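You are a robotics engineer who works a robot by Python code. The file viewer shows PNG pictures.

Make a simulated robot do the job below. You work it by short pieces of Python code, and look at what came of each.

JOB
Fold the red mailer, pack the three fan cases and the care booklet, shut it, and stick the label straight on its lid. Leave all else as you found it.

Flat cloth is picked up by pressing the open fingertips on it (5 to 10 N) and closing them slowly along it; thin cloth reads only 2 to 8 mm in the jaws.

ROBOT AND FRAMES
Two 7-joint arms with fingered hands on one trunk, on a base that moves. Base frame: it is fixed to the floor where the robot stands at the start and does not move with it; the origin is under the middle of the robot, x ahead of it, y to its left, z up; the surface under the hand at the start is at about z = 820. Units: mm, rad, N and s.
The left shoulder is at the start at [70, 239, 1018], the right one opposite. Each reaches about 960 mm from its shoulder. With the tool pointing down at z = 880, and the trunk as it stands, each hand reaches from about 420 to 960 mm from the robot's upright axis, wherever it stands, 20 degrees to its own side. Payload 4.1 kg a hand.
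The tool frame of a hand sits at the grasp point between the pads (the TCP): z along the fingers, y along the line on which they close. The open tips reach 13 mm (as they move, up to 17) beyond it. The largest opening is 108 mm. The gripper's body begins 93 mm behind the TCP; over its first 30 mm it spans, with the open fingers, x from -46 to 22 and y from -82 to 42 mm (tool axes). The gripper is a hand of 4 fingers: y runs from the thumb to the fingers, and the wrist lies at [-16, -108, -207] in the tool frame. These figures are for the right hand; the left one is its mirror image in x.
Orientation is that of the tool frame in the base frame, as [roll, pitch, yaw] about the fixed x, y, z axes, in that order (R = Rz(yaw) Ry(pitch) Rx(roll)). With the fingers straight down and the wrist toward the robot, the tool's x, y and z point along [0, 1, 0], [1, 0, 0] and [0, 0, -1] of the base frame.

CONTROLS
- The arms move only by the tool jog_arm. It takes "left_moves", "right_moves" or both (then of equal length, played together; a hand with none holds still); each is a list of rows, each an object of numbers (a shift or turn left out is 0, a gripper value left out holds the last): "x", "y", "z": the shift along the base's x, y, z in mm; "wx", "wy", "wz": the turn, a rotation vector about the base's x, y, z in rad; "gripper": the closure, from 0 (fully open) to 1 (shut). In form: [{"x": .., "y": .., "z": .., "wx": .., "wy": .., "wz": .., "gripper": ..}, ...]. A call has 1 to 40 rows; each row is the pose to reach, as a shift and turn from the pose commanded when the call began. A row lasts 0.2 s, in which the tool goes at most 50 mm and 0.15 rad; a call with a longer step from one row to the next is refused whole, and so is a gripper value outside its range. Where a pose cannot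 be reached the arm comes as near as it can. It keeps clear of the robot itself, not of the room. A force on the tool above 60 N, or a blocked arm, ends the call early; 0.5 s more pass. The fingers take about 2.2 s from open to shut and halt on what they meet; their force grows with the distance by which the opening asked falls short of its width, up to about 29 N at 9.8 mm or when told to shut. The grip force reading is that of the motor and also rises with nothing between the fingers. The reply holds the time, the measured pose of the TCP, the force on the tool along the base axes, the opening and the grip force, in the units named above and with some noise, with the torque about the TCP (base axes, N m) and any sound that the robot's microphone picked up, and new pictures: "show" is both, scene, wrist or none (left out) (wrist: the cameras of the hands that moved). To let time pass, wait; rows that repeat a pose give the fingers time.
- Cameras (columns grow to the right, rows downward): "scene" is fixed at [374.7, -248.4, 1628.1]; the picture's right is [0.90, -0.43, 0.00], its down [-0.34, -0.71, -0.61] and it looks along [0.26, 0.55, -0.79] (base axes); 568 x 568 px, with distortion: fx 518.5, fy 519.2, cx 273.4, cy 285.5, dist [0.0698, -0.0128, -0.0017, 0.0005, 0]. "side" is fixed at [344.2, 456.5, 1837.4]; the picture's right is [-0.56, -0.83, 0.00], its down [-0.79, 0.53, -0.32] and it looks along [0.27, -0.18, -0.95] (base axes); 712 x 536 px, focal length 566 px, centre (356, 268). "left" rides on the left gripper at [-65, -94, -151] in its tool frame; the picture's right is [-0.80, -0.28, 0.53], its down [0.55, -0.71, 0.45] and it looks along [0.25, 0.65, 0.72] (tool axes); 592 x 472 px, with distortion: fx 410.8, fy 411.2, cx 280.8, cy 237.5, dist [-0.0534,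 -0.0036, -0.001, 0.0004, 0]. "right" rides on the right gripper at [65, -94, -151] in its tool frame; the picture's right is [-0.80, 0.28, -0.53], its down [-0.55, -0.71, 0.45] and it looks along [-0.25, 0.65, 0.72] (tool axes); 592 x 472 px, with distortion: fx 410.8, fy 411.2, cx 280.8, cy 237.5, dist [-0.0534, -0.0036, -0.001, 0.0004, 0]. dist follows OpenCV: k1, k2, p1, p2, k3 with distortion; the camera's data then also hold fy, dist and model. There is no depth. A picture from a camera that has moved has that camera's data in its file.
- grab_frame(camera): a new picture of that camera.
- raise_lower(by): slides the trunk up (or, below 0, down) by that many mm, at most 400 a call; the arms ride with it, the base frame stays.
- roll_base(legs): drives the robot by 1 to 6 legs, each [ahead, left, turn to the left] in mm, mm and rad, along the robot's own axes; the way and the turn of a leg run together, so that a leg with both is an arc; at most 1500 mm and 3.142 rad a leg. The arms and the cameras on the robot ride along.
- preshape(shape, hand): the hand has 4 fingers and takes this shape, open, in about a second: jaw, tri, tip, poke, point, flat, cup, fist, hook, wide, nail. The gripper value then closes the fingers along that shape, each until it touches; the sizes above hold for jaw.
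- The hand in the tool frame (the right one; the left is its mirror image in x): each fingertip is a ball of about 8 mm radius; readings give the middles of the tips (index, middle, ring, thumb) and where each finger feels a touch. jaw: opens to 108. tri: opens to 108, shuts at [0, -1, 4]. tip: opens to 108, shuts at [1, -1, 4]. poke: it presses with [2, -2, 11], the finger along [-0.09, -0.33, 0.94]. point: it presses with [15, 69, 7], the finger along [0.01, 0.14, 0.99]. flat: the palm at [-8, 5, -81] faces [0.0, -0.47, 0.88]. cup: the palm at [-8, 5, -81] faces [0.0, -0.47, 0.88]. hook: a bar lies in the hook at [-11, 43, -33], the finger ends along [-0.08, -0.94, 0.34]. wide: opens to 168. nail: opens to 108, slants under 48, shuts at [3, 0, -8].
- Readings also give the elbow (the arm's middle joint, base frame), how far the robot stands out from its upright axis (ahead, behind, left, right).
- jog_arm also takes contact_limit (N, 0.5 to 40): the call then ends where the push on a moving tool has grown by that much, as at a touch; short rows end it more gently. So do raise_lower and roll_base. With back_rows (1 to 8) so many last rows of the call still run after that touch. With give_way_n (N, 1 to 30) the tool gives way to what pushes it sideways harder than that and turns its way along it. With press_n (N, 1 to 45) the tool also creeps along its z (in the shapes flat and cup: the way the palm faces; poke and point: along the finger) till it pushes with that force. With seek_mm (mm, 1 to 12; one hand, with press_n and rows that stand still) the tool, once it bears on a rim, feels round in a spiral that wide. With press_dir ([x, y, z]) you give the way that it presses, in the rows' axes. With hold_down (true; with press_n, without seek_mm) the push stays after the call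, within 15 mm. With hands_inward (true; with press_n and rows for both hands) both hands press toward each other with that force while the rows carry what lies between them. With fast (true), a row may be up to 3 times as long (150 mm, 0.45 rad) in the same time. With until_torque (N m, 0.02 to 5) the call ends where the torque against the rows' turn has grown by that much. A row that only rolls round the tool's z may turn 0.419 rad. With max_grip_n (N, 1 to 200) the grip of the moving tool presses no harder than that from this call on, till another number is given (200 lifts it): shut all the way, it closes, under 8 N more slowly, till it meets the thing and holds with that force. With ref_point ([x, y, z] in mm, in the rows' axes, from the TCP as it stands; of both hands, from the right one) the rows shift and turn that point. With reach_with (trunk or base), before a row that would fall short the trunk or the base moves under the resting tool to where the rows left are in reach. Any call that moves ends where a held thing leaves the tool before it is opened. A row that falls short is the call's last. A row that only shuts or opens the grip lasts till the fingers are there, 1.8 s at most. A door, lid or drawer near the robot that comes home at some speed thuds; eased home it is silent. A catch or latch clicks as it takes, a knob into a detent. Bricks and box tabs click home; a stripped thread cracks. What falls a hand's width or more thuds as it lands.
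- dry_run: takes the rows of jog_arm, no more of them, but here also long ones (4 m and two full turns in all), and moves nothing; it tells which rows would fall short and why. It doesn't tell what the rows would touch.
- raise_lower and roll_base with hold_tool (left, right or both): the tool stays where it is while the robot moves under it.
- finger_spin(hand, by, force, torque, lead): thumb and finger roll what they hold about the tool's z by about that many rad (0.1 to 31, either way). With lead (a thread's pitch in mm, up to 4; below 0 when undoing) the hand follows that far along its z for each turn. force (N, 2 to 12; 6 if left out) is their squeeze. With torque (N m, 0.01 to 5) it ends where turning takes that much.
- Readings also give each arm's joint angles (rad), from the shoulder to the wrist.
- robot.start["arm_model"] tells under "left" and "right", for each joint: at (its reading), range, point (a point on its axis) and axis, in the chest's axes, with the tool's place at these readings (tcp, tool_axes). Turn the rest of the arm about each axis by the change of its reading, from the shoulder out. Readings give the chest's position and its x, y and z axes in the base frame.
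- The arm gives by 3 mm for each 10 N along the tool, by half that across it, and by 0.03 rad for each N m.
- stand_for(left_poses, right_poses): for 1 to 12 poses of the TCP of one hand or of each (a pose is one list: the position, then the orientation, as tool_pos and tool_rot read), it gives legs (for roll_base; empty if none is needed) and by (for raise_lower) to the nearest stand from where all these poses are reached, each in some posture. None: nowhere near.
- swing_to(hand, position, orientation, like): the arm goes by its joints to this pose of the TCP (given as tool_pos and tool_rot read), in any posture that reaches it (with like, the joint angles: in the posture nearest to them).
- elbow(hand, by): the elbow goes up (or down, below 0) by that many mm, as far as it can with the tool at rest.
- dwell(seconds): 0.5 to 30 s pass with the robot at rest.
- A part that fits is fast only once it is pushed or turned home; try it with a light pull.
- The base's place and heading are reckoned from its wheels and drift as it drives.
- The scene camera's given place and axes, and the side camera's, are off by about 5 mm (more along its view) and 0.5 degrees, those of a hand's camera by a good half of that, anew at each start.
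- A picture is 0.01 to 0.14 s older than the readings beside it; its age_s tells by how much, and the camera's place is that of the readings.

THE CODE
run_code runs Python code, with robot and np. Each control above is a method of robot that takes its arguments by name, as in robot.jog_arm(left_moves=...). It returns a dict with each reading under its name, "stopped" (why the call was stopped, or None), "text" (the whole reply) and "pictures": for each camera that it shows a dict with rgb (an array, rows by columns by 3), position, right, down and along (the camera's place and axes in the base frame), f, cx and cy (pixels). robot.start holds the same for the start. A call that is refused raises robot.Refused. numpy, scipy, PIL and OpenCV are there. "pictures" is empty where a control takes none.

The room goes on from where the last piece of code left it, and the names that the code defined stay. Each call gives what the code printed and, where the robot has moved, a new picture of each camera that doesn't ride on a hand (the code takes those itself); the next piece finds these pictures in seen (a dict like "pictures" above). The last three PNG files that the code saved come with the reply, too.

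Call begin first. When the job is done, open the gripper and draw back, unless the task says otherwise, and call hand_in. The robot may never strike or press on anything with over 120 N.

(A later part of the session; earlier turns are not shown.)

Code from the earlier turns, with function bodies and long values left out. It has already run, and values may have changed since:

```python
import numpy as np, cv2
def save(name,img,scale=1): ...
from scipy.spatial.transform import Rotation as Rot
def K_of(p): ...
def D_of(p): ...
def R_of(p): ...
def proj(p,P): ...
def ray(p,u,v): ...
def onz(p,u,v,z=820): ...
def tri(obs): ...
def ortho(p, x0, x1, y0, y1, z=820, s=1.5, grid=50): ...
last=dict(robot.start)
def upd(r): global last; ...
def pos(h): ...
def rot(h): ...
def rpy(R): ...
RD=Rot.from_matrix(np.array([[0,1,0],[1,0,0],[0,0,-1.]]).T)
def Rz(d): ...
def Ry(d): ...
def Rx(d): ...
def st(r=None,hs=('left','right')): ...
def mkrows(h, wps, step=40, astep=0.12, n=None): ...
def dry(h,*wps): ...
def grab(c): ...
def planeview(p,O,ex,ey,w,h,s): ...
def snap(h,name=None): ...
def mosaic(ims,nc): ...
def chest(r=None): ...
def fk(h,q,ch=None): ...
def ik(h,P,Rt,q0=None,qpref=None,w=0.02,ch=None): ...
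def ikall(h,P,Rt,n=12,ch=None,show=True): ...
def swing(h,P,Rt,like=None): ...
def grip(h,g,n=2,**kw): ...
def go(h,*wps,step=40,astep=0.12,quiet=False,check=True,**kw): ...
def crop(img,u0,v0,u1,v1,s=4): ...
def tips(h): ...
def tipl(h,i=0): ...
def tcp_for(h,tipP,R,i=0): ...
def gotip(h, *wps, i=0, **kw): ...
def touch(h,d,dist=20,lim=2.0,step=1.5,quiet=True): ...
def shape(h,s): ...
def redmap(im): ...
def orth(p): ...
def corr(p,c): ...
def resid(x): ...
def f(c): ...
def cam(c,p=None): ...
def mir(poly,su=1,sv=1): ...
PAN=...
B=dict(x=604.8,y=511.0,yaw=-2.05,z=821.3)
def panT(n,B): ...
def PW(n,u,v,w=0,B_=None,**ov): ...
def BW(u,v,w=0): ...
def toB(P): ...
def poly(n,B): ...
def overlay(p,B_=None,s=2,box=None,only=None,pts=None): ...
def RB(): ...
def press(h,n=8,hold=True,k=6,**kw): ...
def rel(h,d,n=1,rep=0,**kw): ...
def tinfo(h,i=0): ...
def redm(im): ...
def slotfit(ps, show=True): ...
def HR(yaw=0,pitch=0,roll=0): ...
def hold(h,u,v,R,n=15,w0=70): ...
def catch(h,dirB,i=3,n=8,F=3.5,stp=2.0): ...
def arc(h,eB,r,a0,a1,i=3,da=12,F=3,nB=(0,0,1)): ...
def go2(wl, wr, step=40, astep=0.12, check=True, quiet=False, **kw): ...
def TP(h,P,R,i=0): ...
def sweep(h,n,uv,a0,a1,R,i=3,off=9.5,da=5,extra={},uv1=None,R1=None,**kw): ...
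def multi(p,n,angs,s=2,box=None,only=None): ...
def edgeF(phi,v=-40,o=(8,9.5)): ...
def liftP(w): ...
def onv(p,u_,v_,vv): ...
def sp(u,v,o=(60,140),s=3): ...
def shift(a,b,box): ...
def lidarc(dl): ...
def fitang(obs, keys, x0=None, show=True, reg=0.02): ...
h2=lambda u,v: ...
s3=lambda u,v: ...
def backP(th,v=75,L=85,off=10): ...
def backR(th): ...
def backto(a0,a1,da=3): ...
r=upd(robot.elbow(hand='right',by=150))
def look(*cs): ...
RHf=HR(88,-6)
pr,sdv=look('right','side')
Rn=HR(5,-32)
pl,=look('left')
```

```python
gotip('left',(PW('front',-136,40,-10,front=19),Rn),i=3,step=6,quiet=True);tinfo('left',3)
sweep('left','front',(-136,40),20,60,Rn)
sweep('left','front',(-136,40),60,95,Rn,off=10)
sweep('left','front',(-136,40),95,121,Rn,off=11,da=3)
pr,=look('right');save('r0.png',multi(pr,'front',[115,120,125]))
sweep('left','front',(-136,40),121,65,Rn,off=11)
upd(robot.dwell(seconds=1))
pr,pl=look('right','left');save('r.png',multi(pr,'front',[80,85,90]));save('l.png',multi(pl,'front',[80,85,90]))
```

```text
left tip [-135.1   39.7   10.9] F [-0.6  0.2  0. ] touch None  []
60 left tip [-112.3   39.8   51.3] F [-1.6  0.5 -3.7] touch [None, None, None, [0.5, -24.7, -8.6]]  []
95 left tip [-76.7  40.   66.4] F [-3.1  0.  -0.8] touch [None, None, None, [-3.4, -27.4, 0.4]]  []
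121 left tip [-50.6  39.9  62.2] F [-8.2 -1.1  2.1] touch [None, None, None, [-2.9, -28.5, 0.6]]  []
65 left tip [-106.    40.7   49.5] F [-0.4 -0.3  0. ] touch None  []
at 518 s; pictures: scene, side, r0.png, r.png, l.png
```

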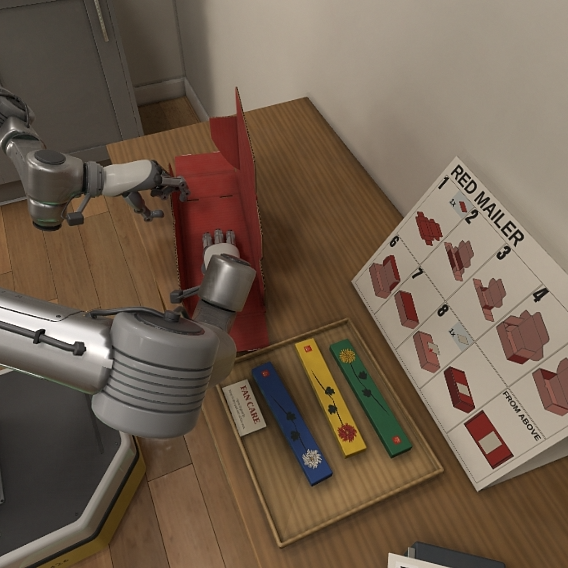

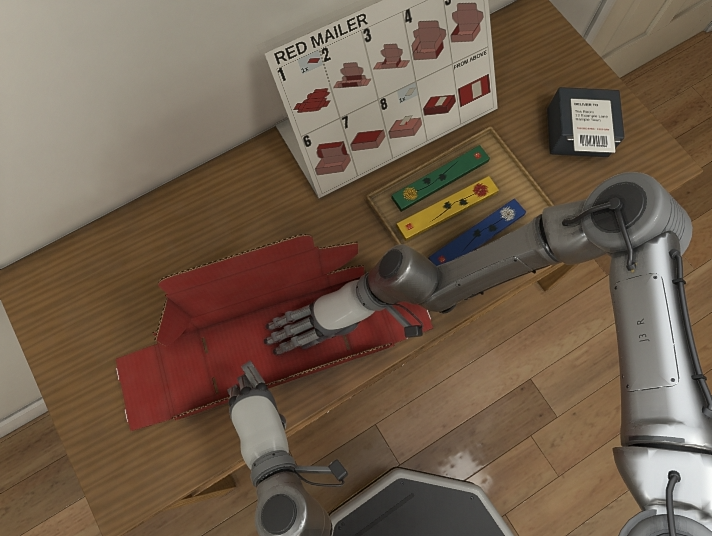

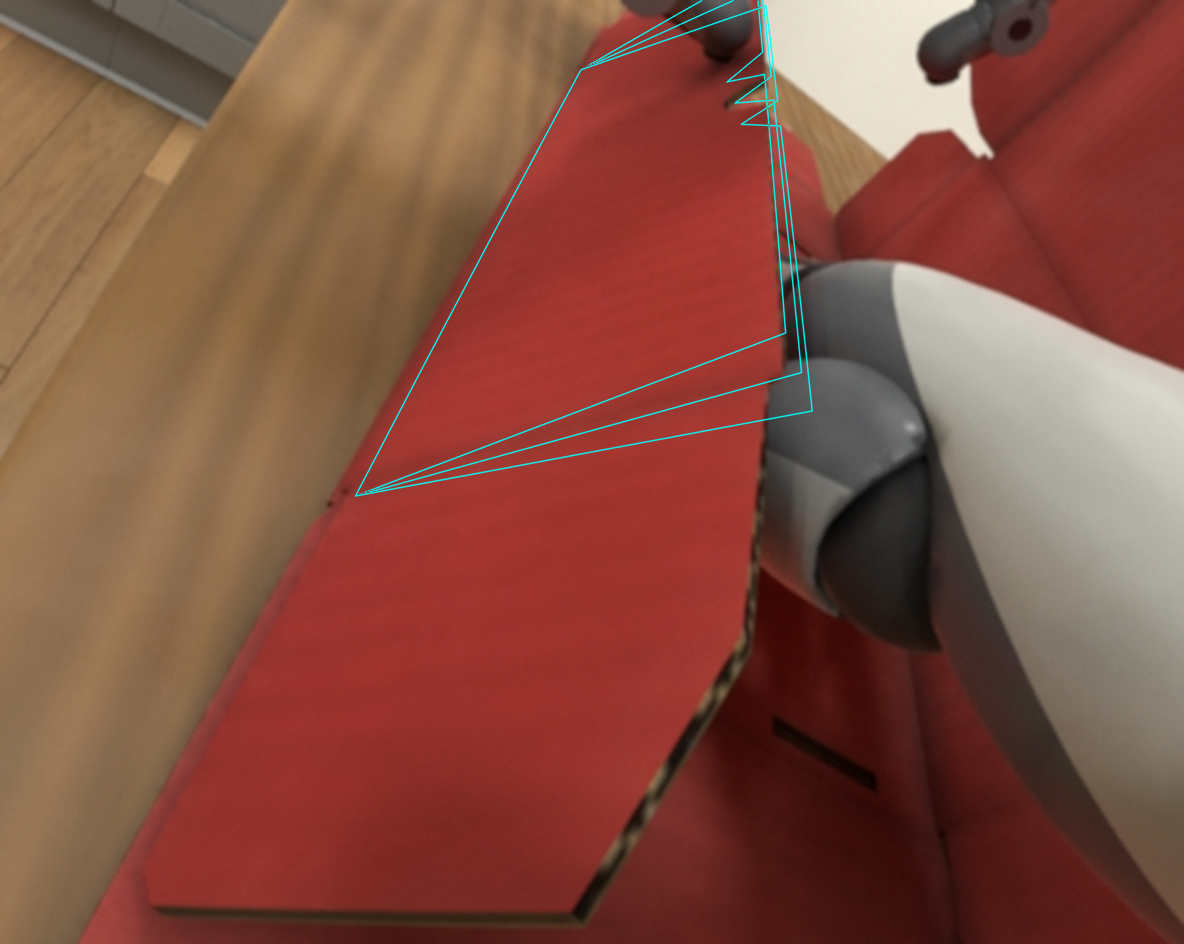

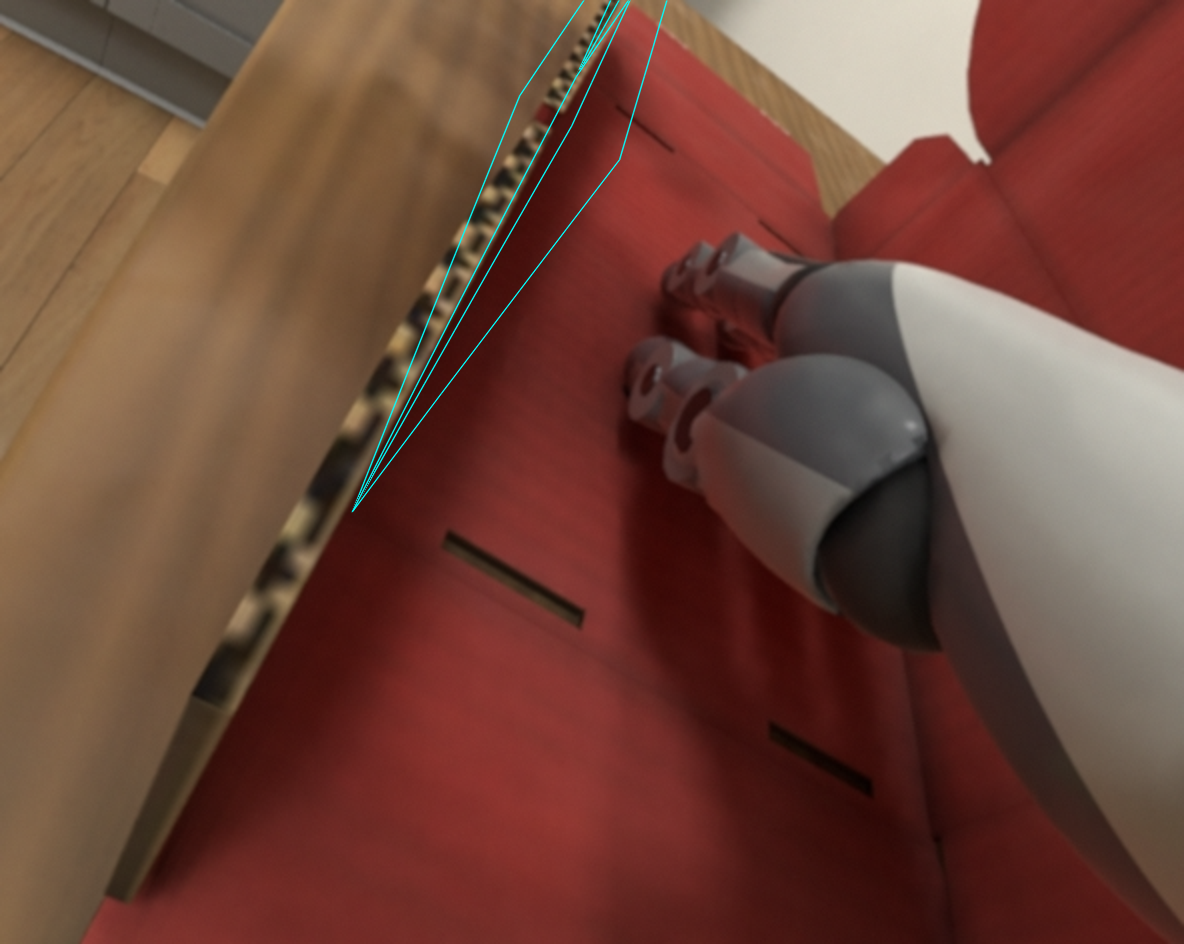

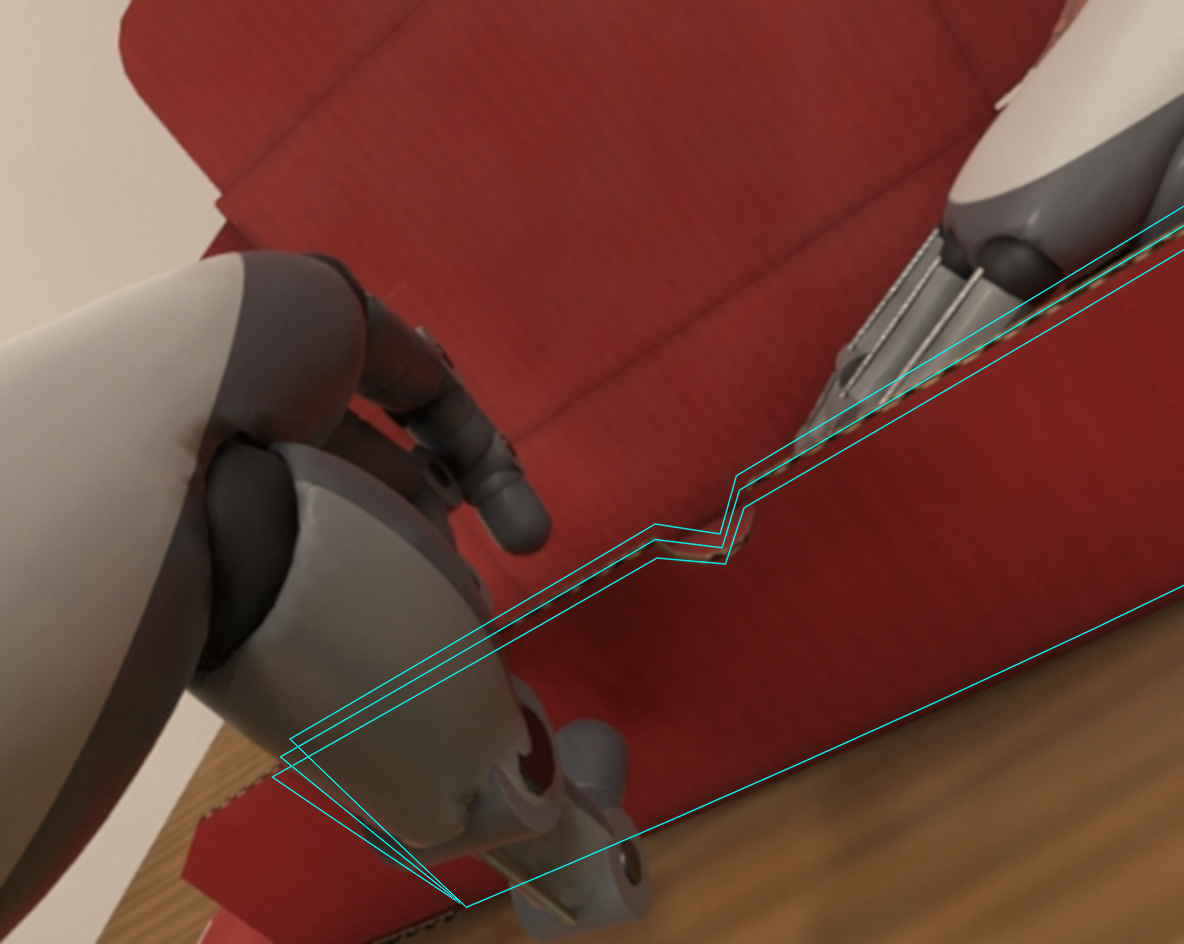

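```python
B['front']=84
gotip('left',(BW(-135,40,60),Rn),(BW(-135,40,110),Rn),i=3,quiet=True)
rel('right',[0,0,40],n=4);rel('right',RB().apply([0,-60,90]),n=5)
go('right',([560,180,1000],Rz(45)*RD),quiet=True)
shape('left','jaw');grip('left',0.7);upd(robot.dwell(seconds=0.5))
RP=HR(0,-8)
go('left',(BW(-79,35,130),RP),quiet=True)
pl,pr,sdv=look('left','right','side');slotfit([pr,sdv,pl])
go('left',(PW('front',-71.5-100,35,0),RP),(PW('front',-71.5-50,35,0),RP),step=10,quiet=True);tinfo('left',3)
grip('left',1.0,n=3,max_grip_n=14);tinfo('left',3);print(last['left_finger_gap'],last['left_finger_force'])
save('l.png',overlay(cam('left')));save('r.png',overlay(pr))
```

```text
fit [590.75 476.09 -14.49] 1773
left tip [-99.   38.   42.1] F [ 0.4 -0.4 -1.2] touch None  []
left tip [-83.6  35.6  43.9] F [ 0.3 -0.7  0.1] touch [[-8.7, -0.2, 3.9], [10.0, 0.7, 4.4], [28.8, -0.2, -0.6], [-0.6, -3.5, 3.2]]  []
0.1 14.1
at 536 s; pictures: scene, side, l.png, r.png
```

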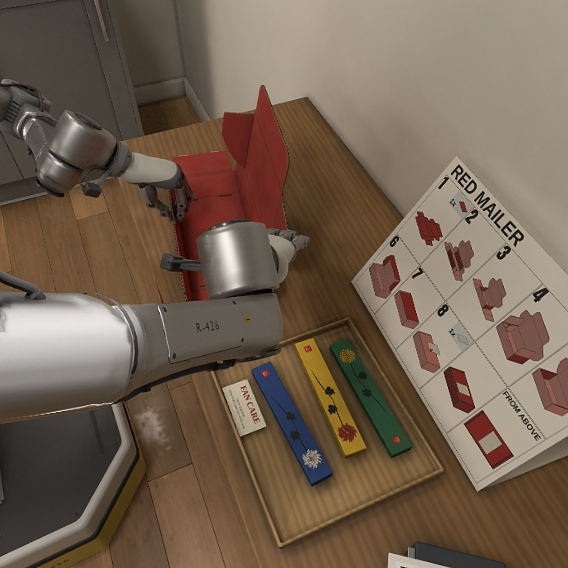

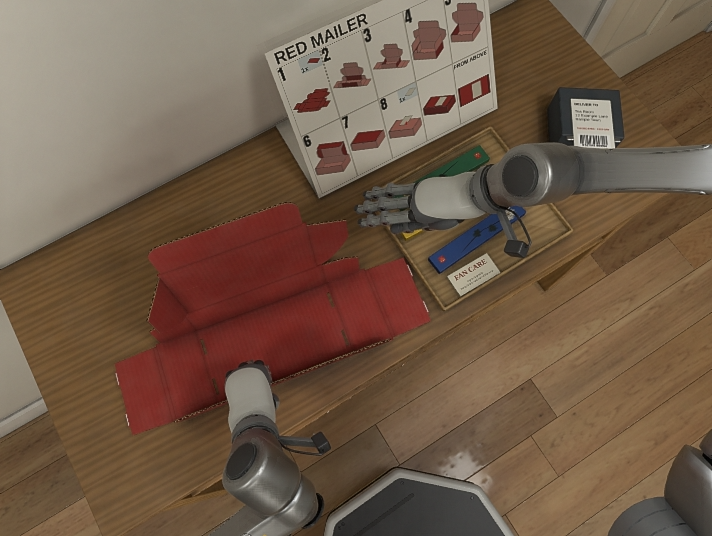

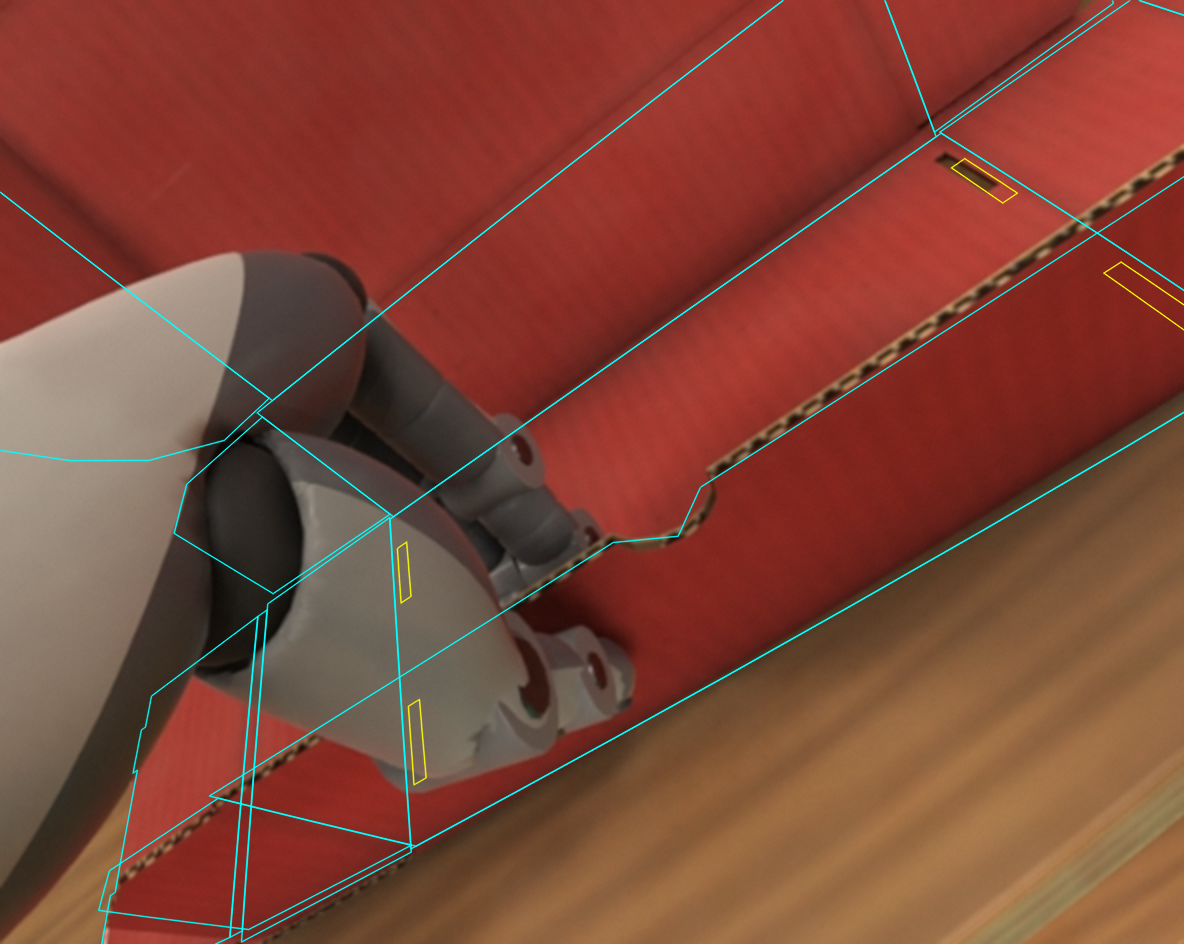

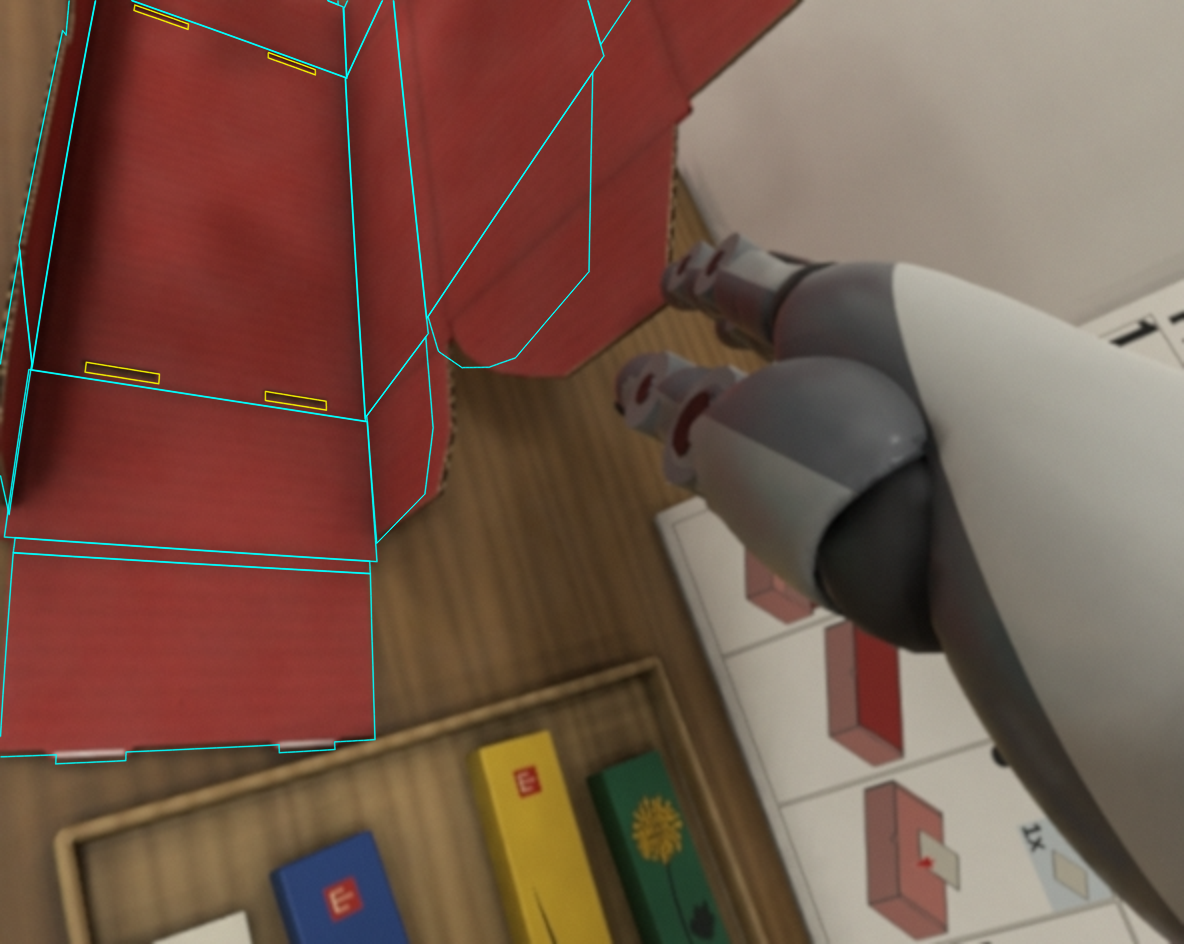

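```python
def hand_spheres(h,P,R,ft=None):
    ft=np.array(last[h+'_fingertips'] if ft is None else ft,float).copy();m=np.array([1,1,1.]) if h=='right' else np.array([-1,1,1.]);ft*=m
    S_=[((-16,-108,-207),58,'wrist'),((-16,-75,-165),38,'flange'),((65,-94,-151),22,'cam')]
    for t in np.linspace(0,1,4):
        for x in(-26,0): S_.append(((x,-50+78*t,-138+55*t),23,'palm'))
    for i,x in enumerate((9,-10,-28)):
        M=np.array([x,36,-80.]);T=ft[i];d=np.linalg.norm(T-M);a,b=53,min(46,max(25,d*0.5));e=(T-M)/d
        l=np.clip((a*a-b*b+d*d)/(2*d),-a,a);n=np.array([0,e[2],-e[1]]);K=M+e*l+n*np.sqrt(max(0,a*a-l*l))
        for t in np.linspace(0,1,4): S_.append((M+(K-M)*t,10,'f%d'%i))
        for t in(.33,.66): S_.append((K+(T-K)*t,9,'f%d'%i))
        S_.append((T,8,'tip%d'%i))
    M=np.array([5,-28,-112.]);T=ft[3];d=np.linalg.norm(T-M);e=(T-M)/d;a,b=60,min(58,max(40,d-58));l=np.clip((a*a-b*b+d*d)/(2*d),-a,a);n=-np.array([0,e[2],-e[1]]);K=M+e*l+n*np.sqrt(max(0,a*a-l*l))
    for t in np.linspace(0,1,4): S_.append((M+(K-M)*t,17-5*t,'th'))
    for t in(.33,.66): S_.append((K+(T-K)*t,10,'th'))
    S_.append((T,8,'tip3'))
    C=np.array([s_[0] for s_ in S_],float)*m
    return np.array(P)+R.apply(C),np.array([s_[1] for s_ in S_],float),[s_[2] for s_ in S_]
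def pan_dist(n,C,B_):
    Rm,t=panT(n,B_);L=(C-t)@Rm;pl_=np.array(PAN[n][3],np.float32)
    d2=np.array([max(0,-cv2.pointPolygonTest(pl_,(float(a),float(b)),True)) for a,b in L[:,:2]])
    return np.hypot(d2,L[:,2])-1.5
def clear(h,wps,B_=None,skip=(),thr=8,k=6,ft=None,start=True,say=True):
    B_=B_ or B;seq=([(pos(h),rot(h))] if start else [])+[(np.array(w[0],float),w[1]) for w in wps];res={}
    if len(seq)==1: seq=seq*2
    for si,((p,R),(q,Q)) in enumerate(zip(seq[:-1],seq[1:])):
        dv=(Q*R.inv()).as_rotvec();kk=max(2,int(np.linalg.norm(q-p)/15),int(np.linalg.norm(dv)/0.08))
        for t in np.linspace(0,1,kk):
            C,r_,nm=hand_spheres(h,p+(q-p)*t,Rot.from_rotvec(dv*t)*R,ft)
            ds={n:pan_dist(n,C,B_)-r_ for n in PAN if n not in skip}
            ds['table']=np.where((C[:,0]>420)&(C[:,1]<880),C[:,2]-820-r_,99)
            for n,d in ds.items():
                j=int(np.argmin(d))
                if d[j]<thr and d[j]<res.get(n,(1e9,))[0]: res[n]=(round(float(d[j]),1),nm[j],round(si+t,1))
    if say: print('clear',h,res)
    return res
B.update(back=80,lid=-1)
Bt=dict(x=612,y=520,yaw=-2.0)
pb=toB(pos('left'));Rrel=RB().inv()*rot('left')
wps=[]
for t in np.linspace(0,1,16)[1:]:
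    Rq=Rz(B['yaw']+(Bt['yaw']-B['yaw'])*t);c_=np.array([B['x']+(Bt['x']-B['x'])*t,B['y']+(Bt['y']-B['y'])*min(1,1.3*t),B['z']+1])
    wps.append((c_+Rq.apply(pb),Rq*Rrel))
go('left',*wps);B.update(Bt)
grip('left',0.7,n=3);rel('left',[0,0,90],n=6)
pl,pr,sdv=look('left','right','side');slotfit([pr,sdv,pl])
save('l.png',overlay(pl));save('r.png',overlay(pr));save('s.png',overlay(sdv,s=3,box=(60,150,440,490)))
```

```text
t 539.1 stopped: None sound: []
  left [537.  559.6 871. ] [171.7   0.1  88.1] F [-0.1, -0.1, -0.6] gap 0.1 gf 13.9
fit [613.65 521.3   -0.59] 1449
at 543 s; pictures: scene, side, l.png, r.png, s.png
```

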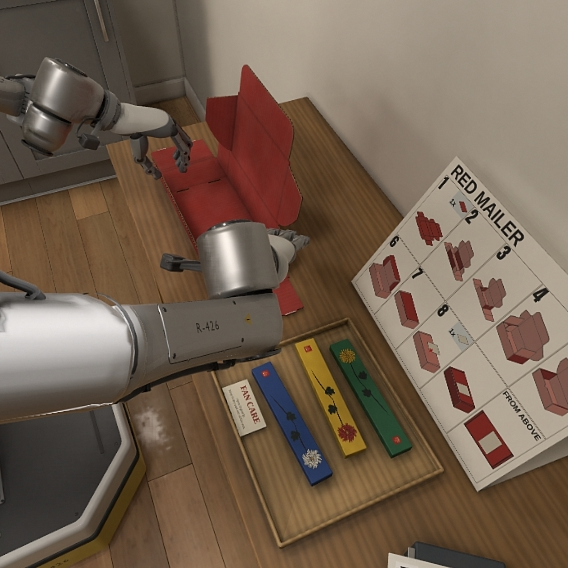

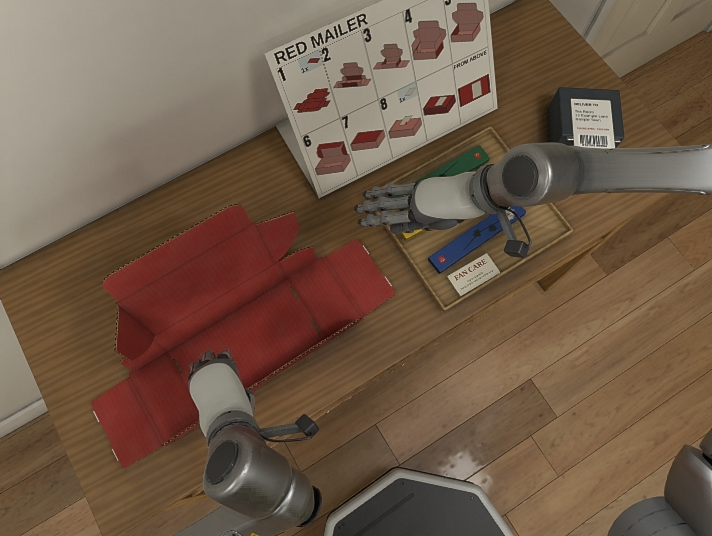

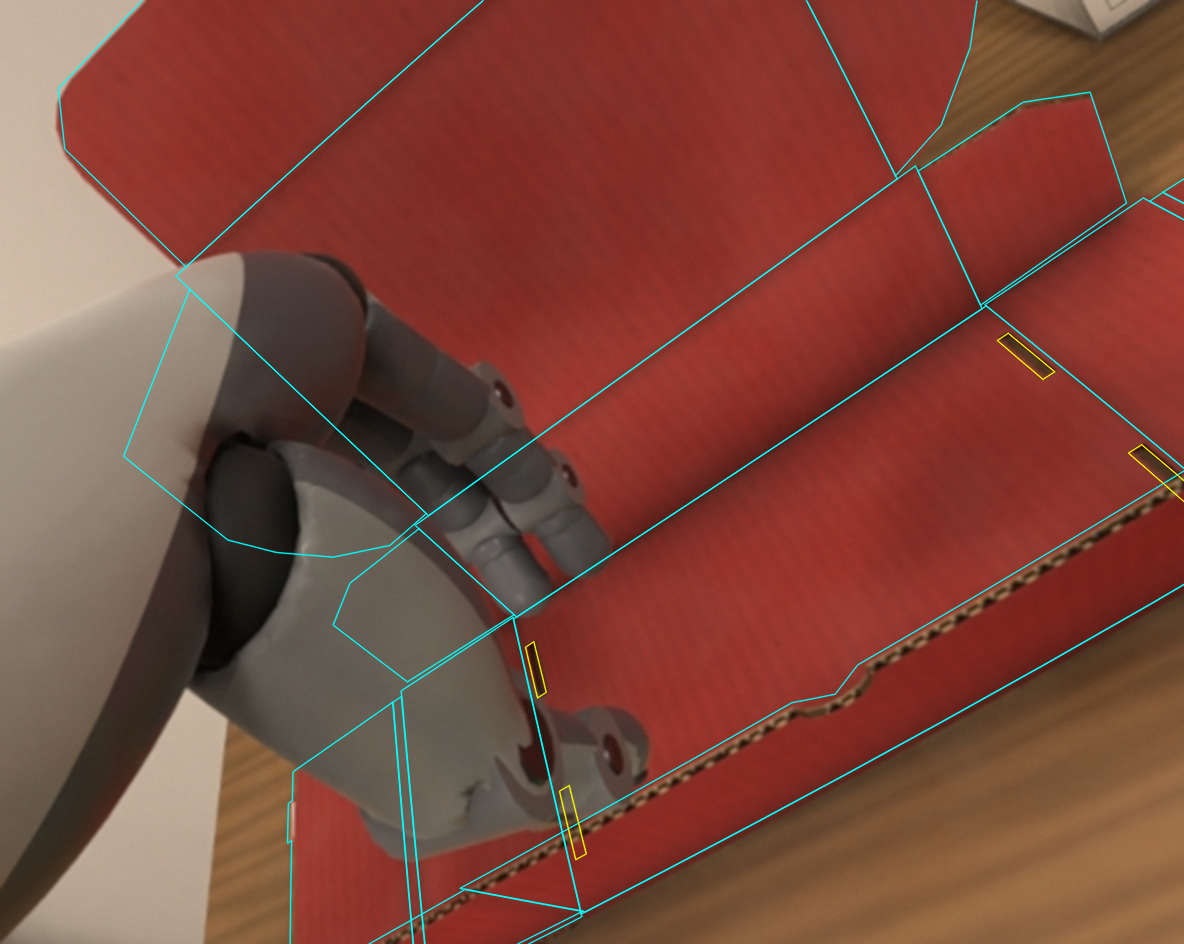

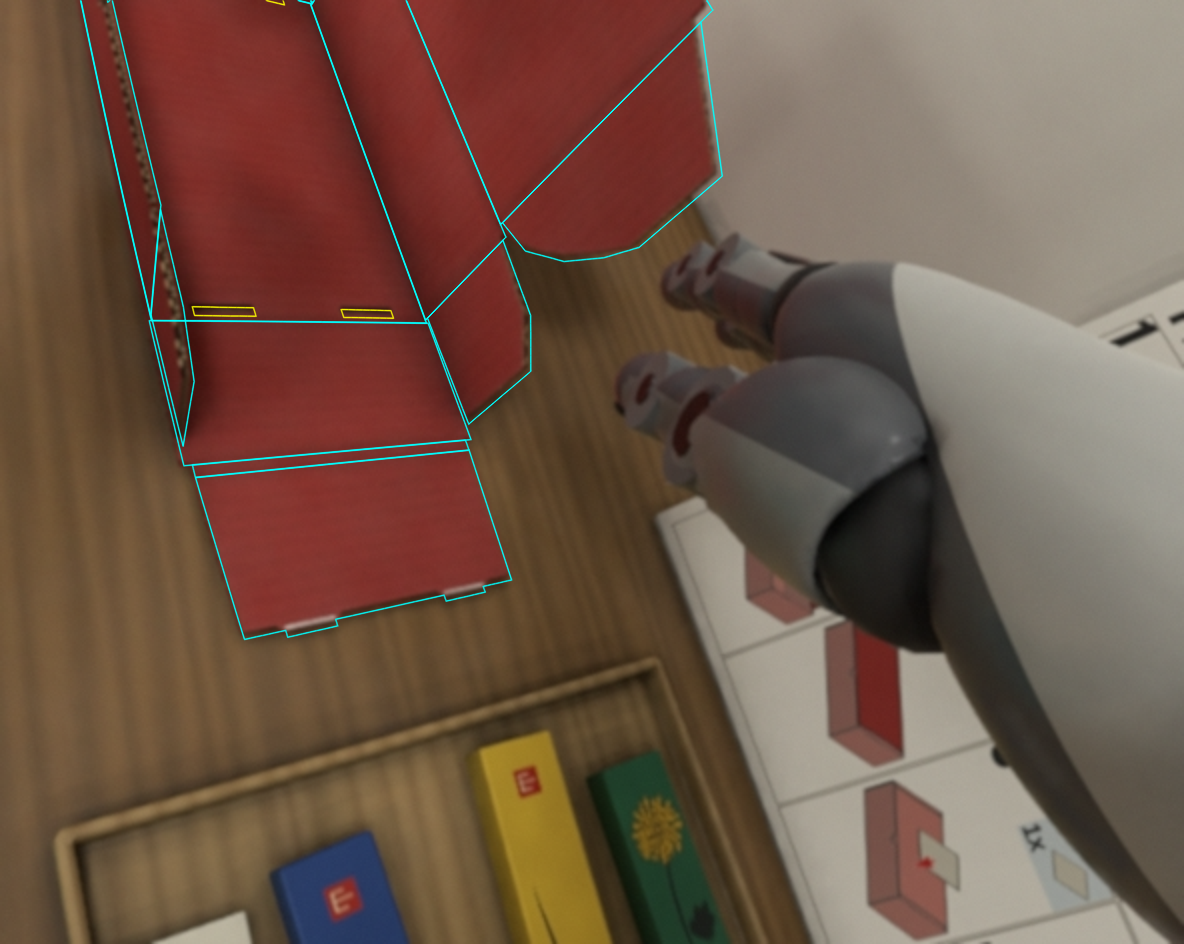

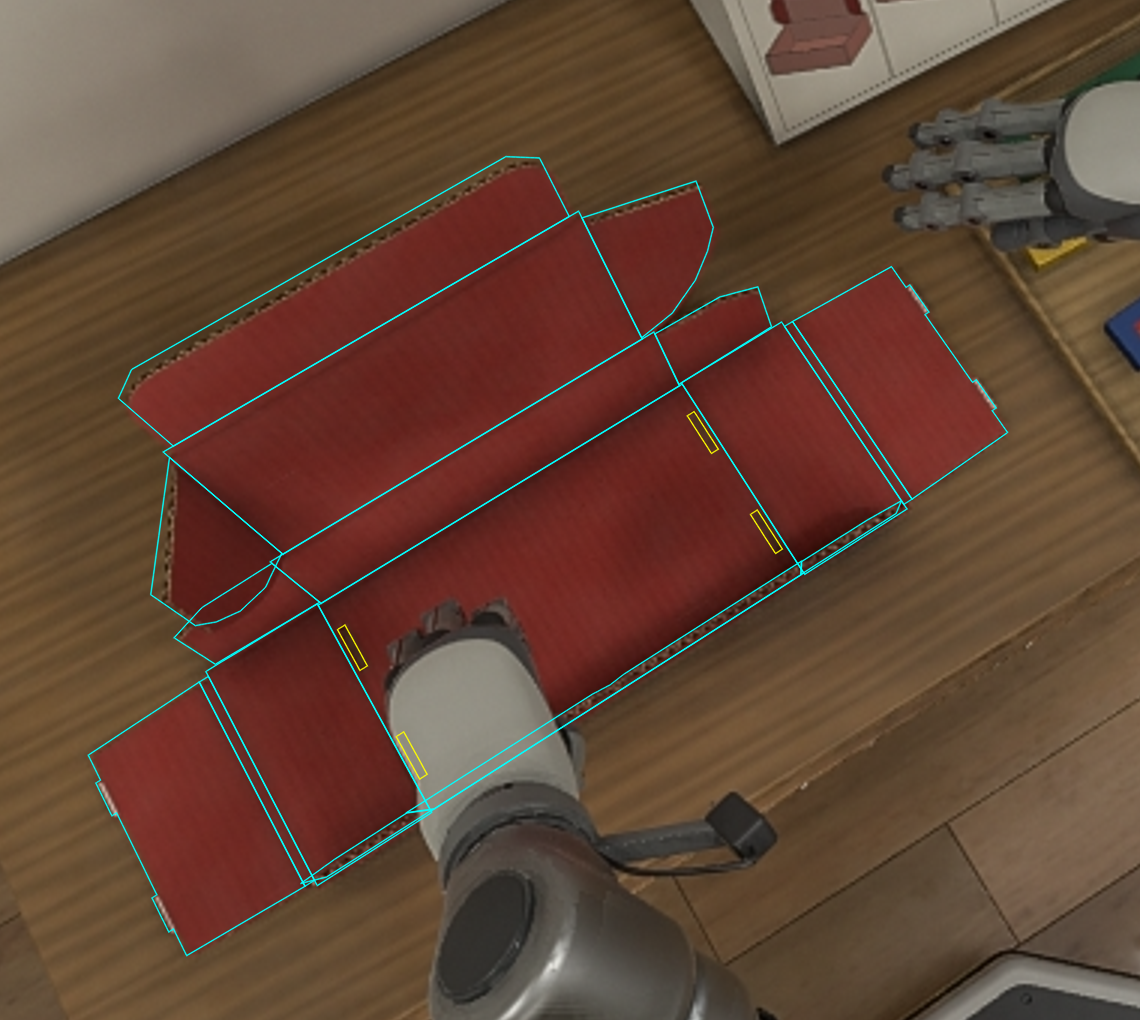

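```python
B.update(front=81,back=80.5,lid=-0.5,dL=57)
go('left',(BW(-80,200,190),HR(0,0)),quiet=True)
shape('right','jaw');grip('right',0.15);upd(robot.dwell(seconds=0.5))
def holdR(h='right',u=-5,v=-35,yaw=70,n=15):
    R=HR(yaw,0);wps=[(BW(u-10,v,130),R),(BW(u,v,21),R)]
    clear(h,wps,skip=('floor',));go(h,*wps,step=25,quiet=True)
    touch(h,[0,0,-1],15,lim=3);r=press(h,n);print('hold',h,toB(tips(h)).round(0).tolist(),r[h+'_wrist_force'])
holdR()
def panR(n,z,y,**ov):
    Rm,_=panT(n,{**B,**ov});z=Rm@np.array(z,float);y=Rm@np.array(y,float);return Rot.from_matrix(np.c_[np.cross(y,z),y,z])
def dustpose(th,uu=250,r=38): return (PW('dL',uu,117.5+r,0,dL=th),panR('dL',[-1,0,0],[0,0,-1],dL=th))
wps=[(BW(20,200,260),HR(25,0)),dustpose(57,320),dustpose(57,250)]
clear('left',wps);dry('left',*wps)
clear('left',[dustpose(57),dustpose(0)],start=False,skip=('dL',))
```

```text
clear right {}
hold right [[6.0, 20.0, 8.0], [23.0, 13.0, 11.0], [40.0, 8.0, 14.0], [-17.0, -87.0, 9.0]] [-1.5, 0.2, 18.4]
clear left {}
every row is in reach
left fingertips at the last pose, as now bent (base frame): [[704.0, 673.0, 994.0], [690.0, 683.0, 998.0], [676.0, 693.0, 1004.0], [670.0, 639.0, 1002.0]]
clear left {}
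at 556 s; pictures: scene, side
```

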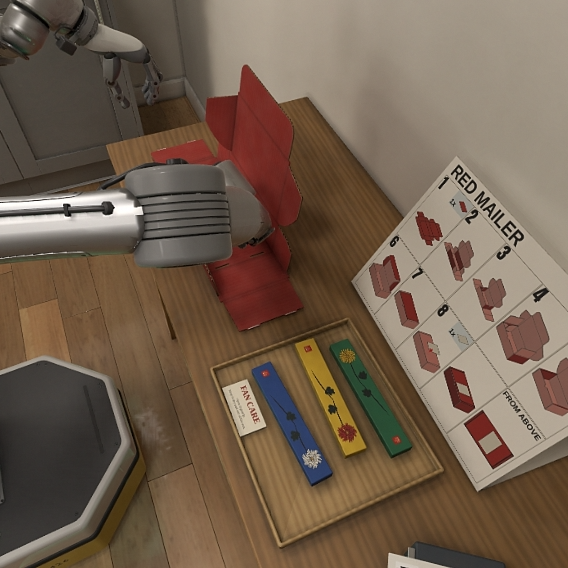

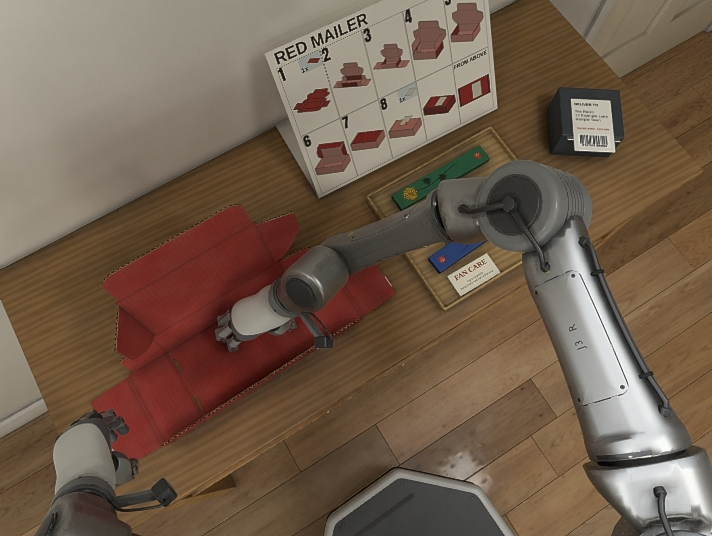

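```python
go('left',(BW(20,200,260),HR(25,0)),dustpose(57,320,34),step=30,quiet=True)
pl,=look('left');save('l0.png',overlay(pl))
go('left',dustpose(57,246,34),step=10,quiet=True);tinfo('left',3)
grip('left',1.0,n=3,max_grip_n=18);tinfo('left',3)
for a0,a1 in((57,28),(28,-3)):
    go('left',*[dustpose(a,246,34) for a in np.linspace(a0,a1,9)[1:]],quiet=True);tinfo('left',3);print(last['left_torque'])
go('left',*[dustpose(a,246,34) for a in (2,7,12)],quiet=True)
grip('left',0.72,n=3)
go('left',dustpose(12,325,34),step=15,quiet=True)
go('left',(BW(0,230,250),HR(-40,-10)),quiet=True)
pl,sdv=look('left','side');B['dL']=14
save('l.png',overlay(pl));save('s.png',overlay(sdv,s=3,box=(60,150,440,490)))
```

```text
left tip [ 58.6 113.8 176.2] F [ 0.4 -0.9  0.2] touch None  []
left tip [ 69.8 125.2 174.7] F [-1.2 -1.7 -0.1] touch [[-8.6, 0.7, 2.8], [9.9, 0.6, 4.4], [26.8, -0.3, 0.6], [-1.1, -3.1, 2.5]]  []
left tip [ 78.2 140.6 173.6] F [-0.5 -6.5 -1.1] touch [[-8.6, 0.5, 3.9], [9.7, -0.1, 3.6], [27.6, -0.8, 0.4], [0.0, -2.7, 3.5]]  []
[-0.03, -0.01, -0.03]
left tip [ 92.7 150.4 170.6] F [-0.2 -3.8  0.1] touch [[-9.4, 1.2, 4.0], [8.7, 0.2, 4.1], [26.0, -3.1, -0.9], [0.3, -1.7, 2.5]]  []
[-0.03, 0.01, 0.09]
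at 577 s; pictures: scene, side, l0.png, l.png, s.png
```

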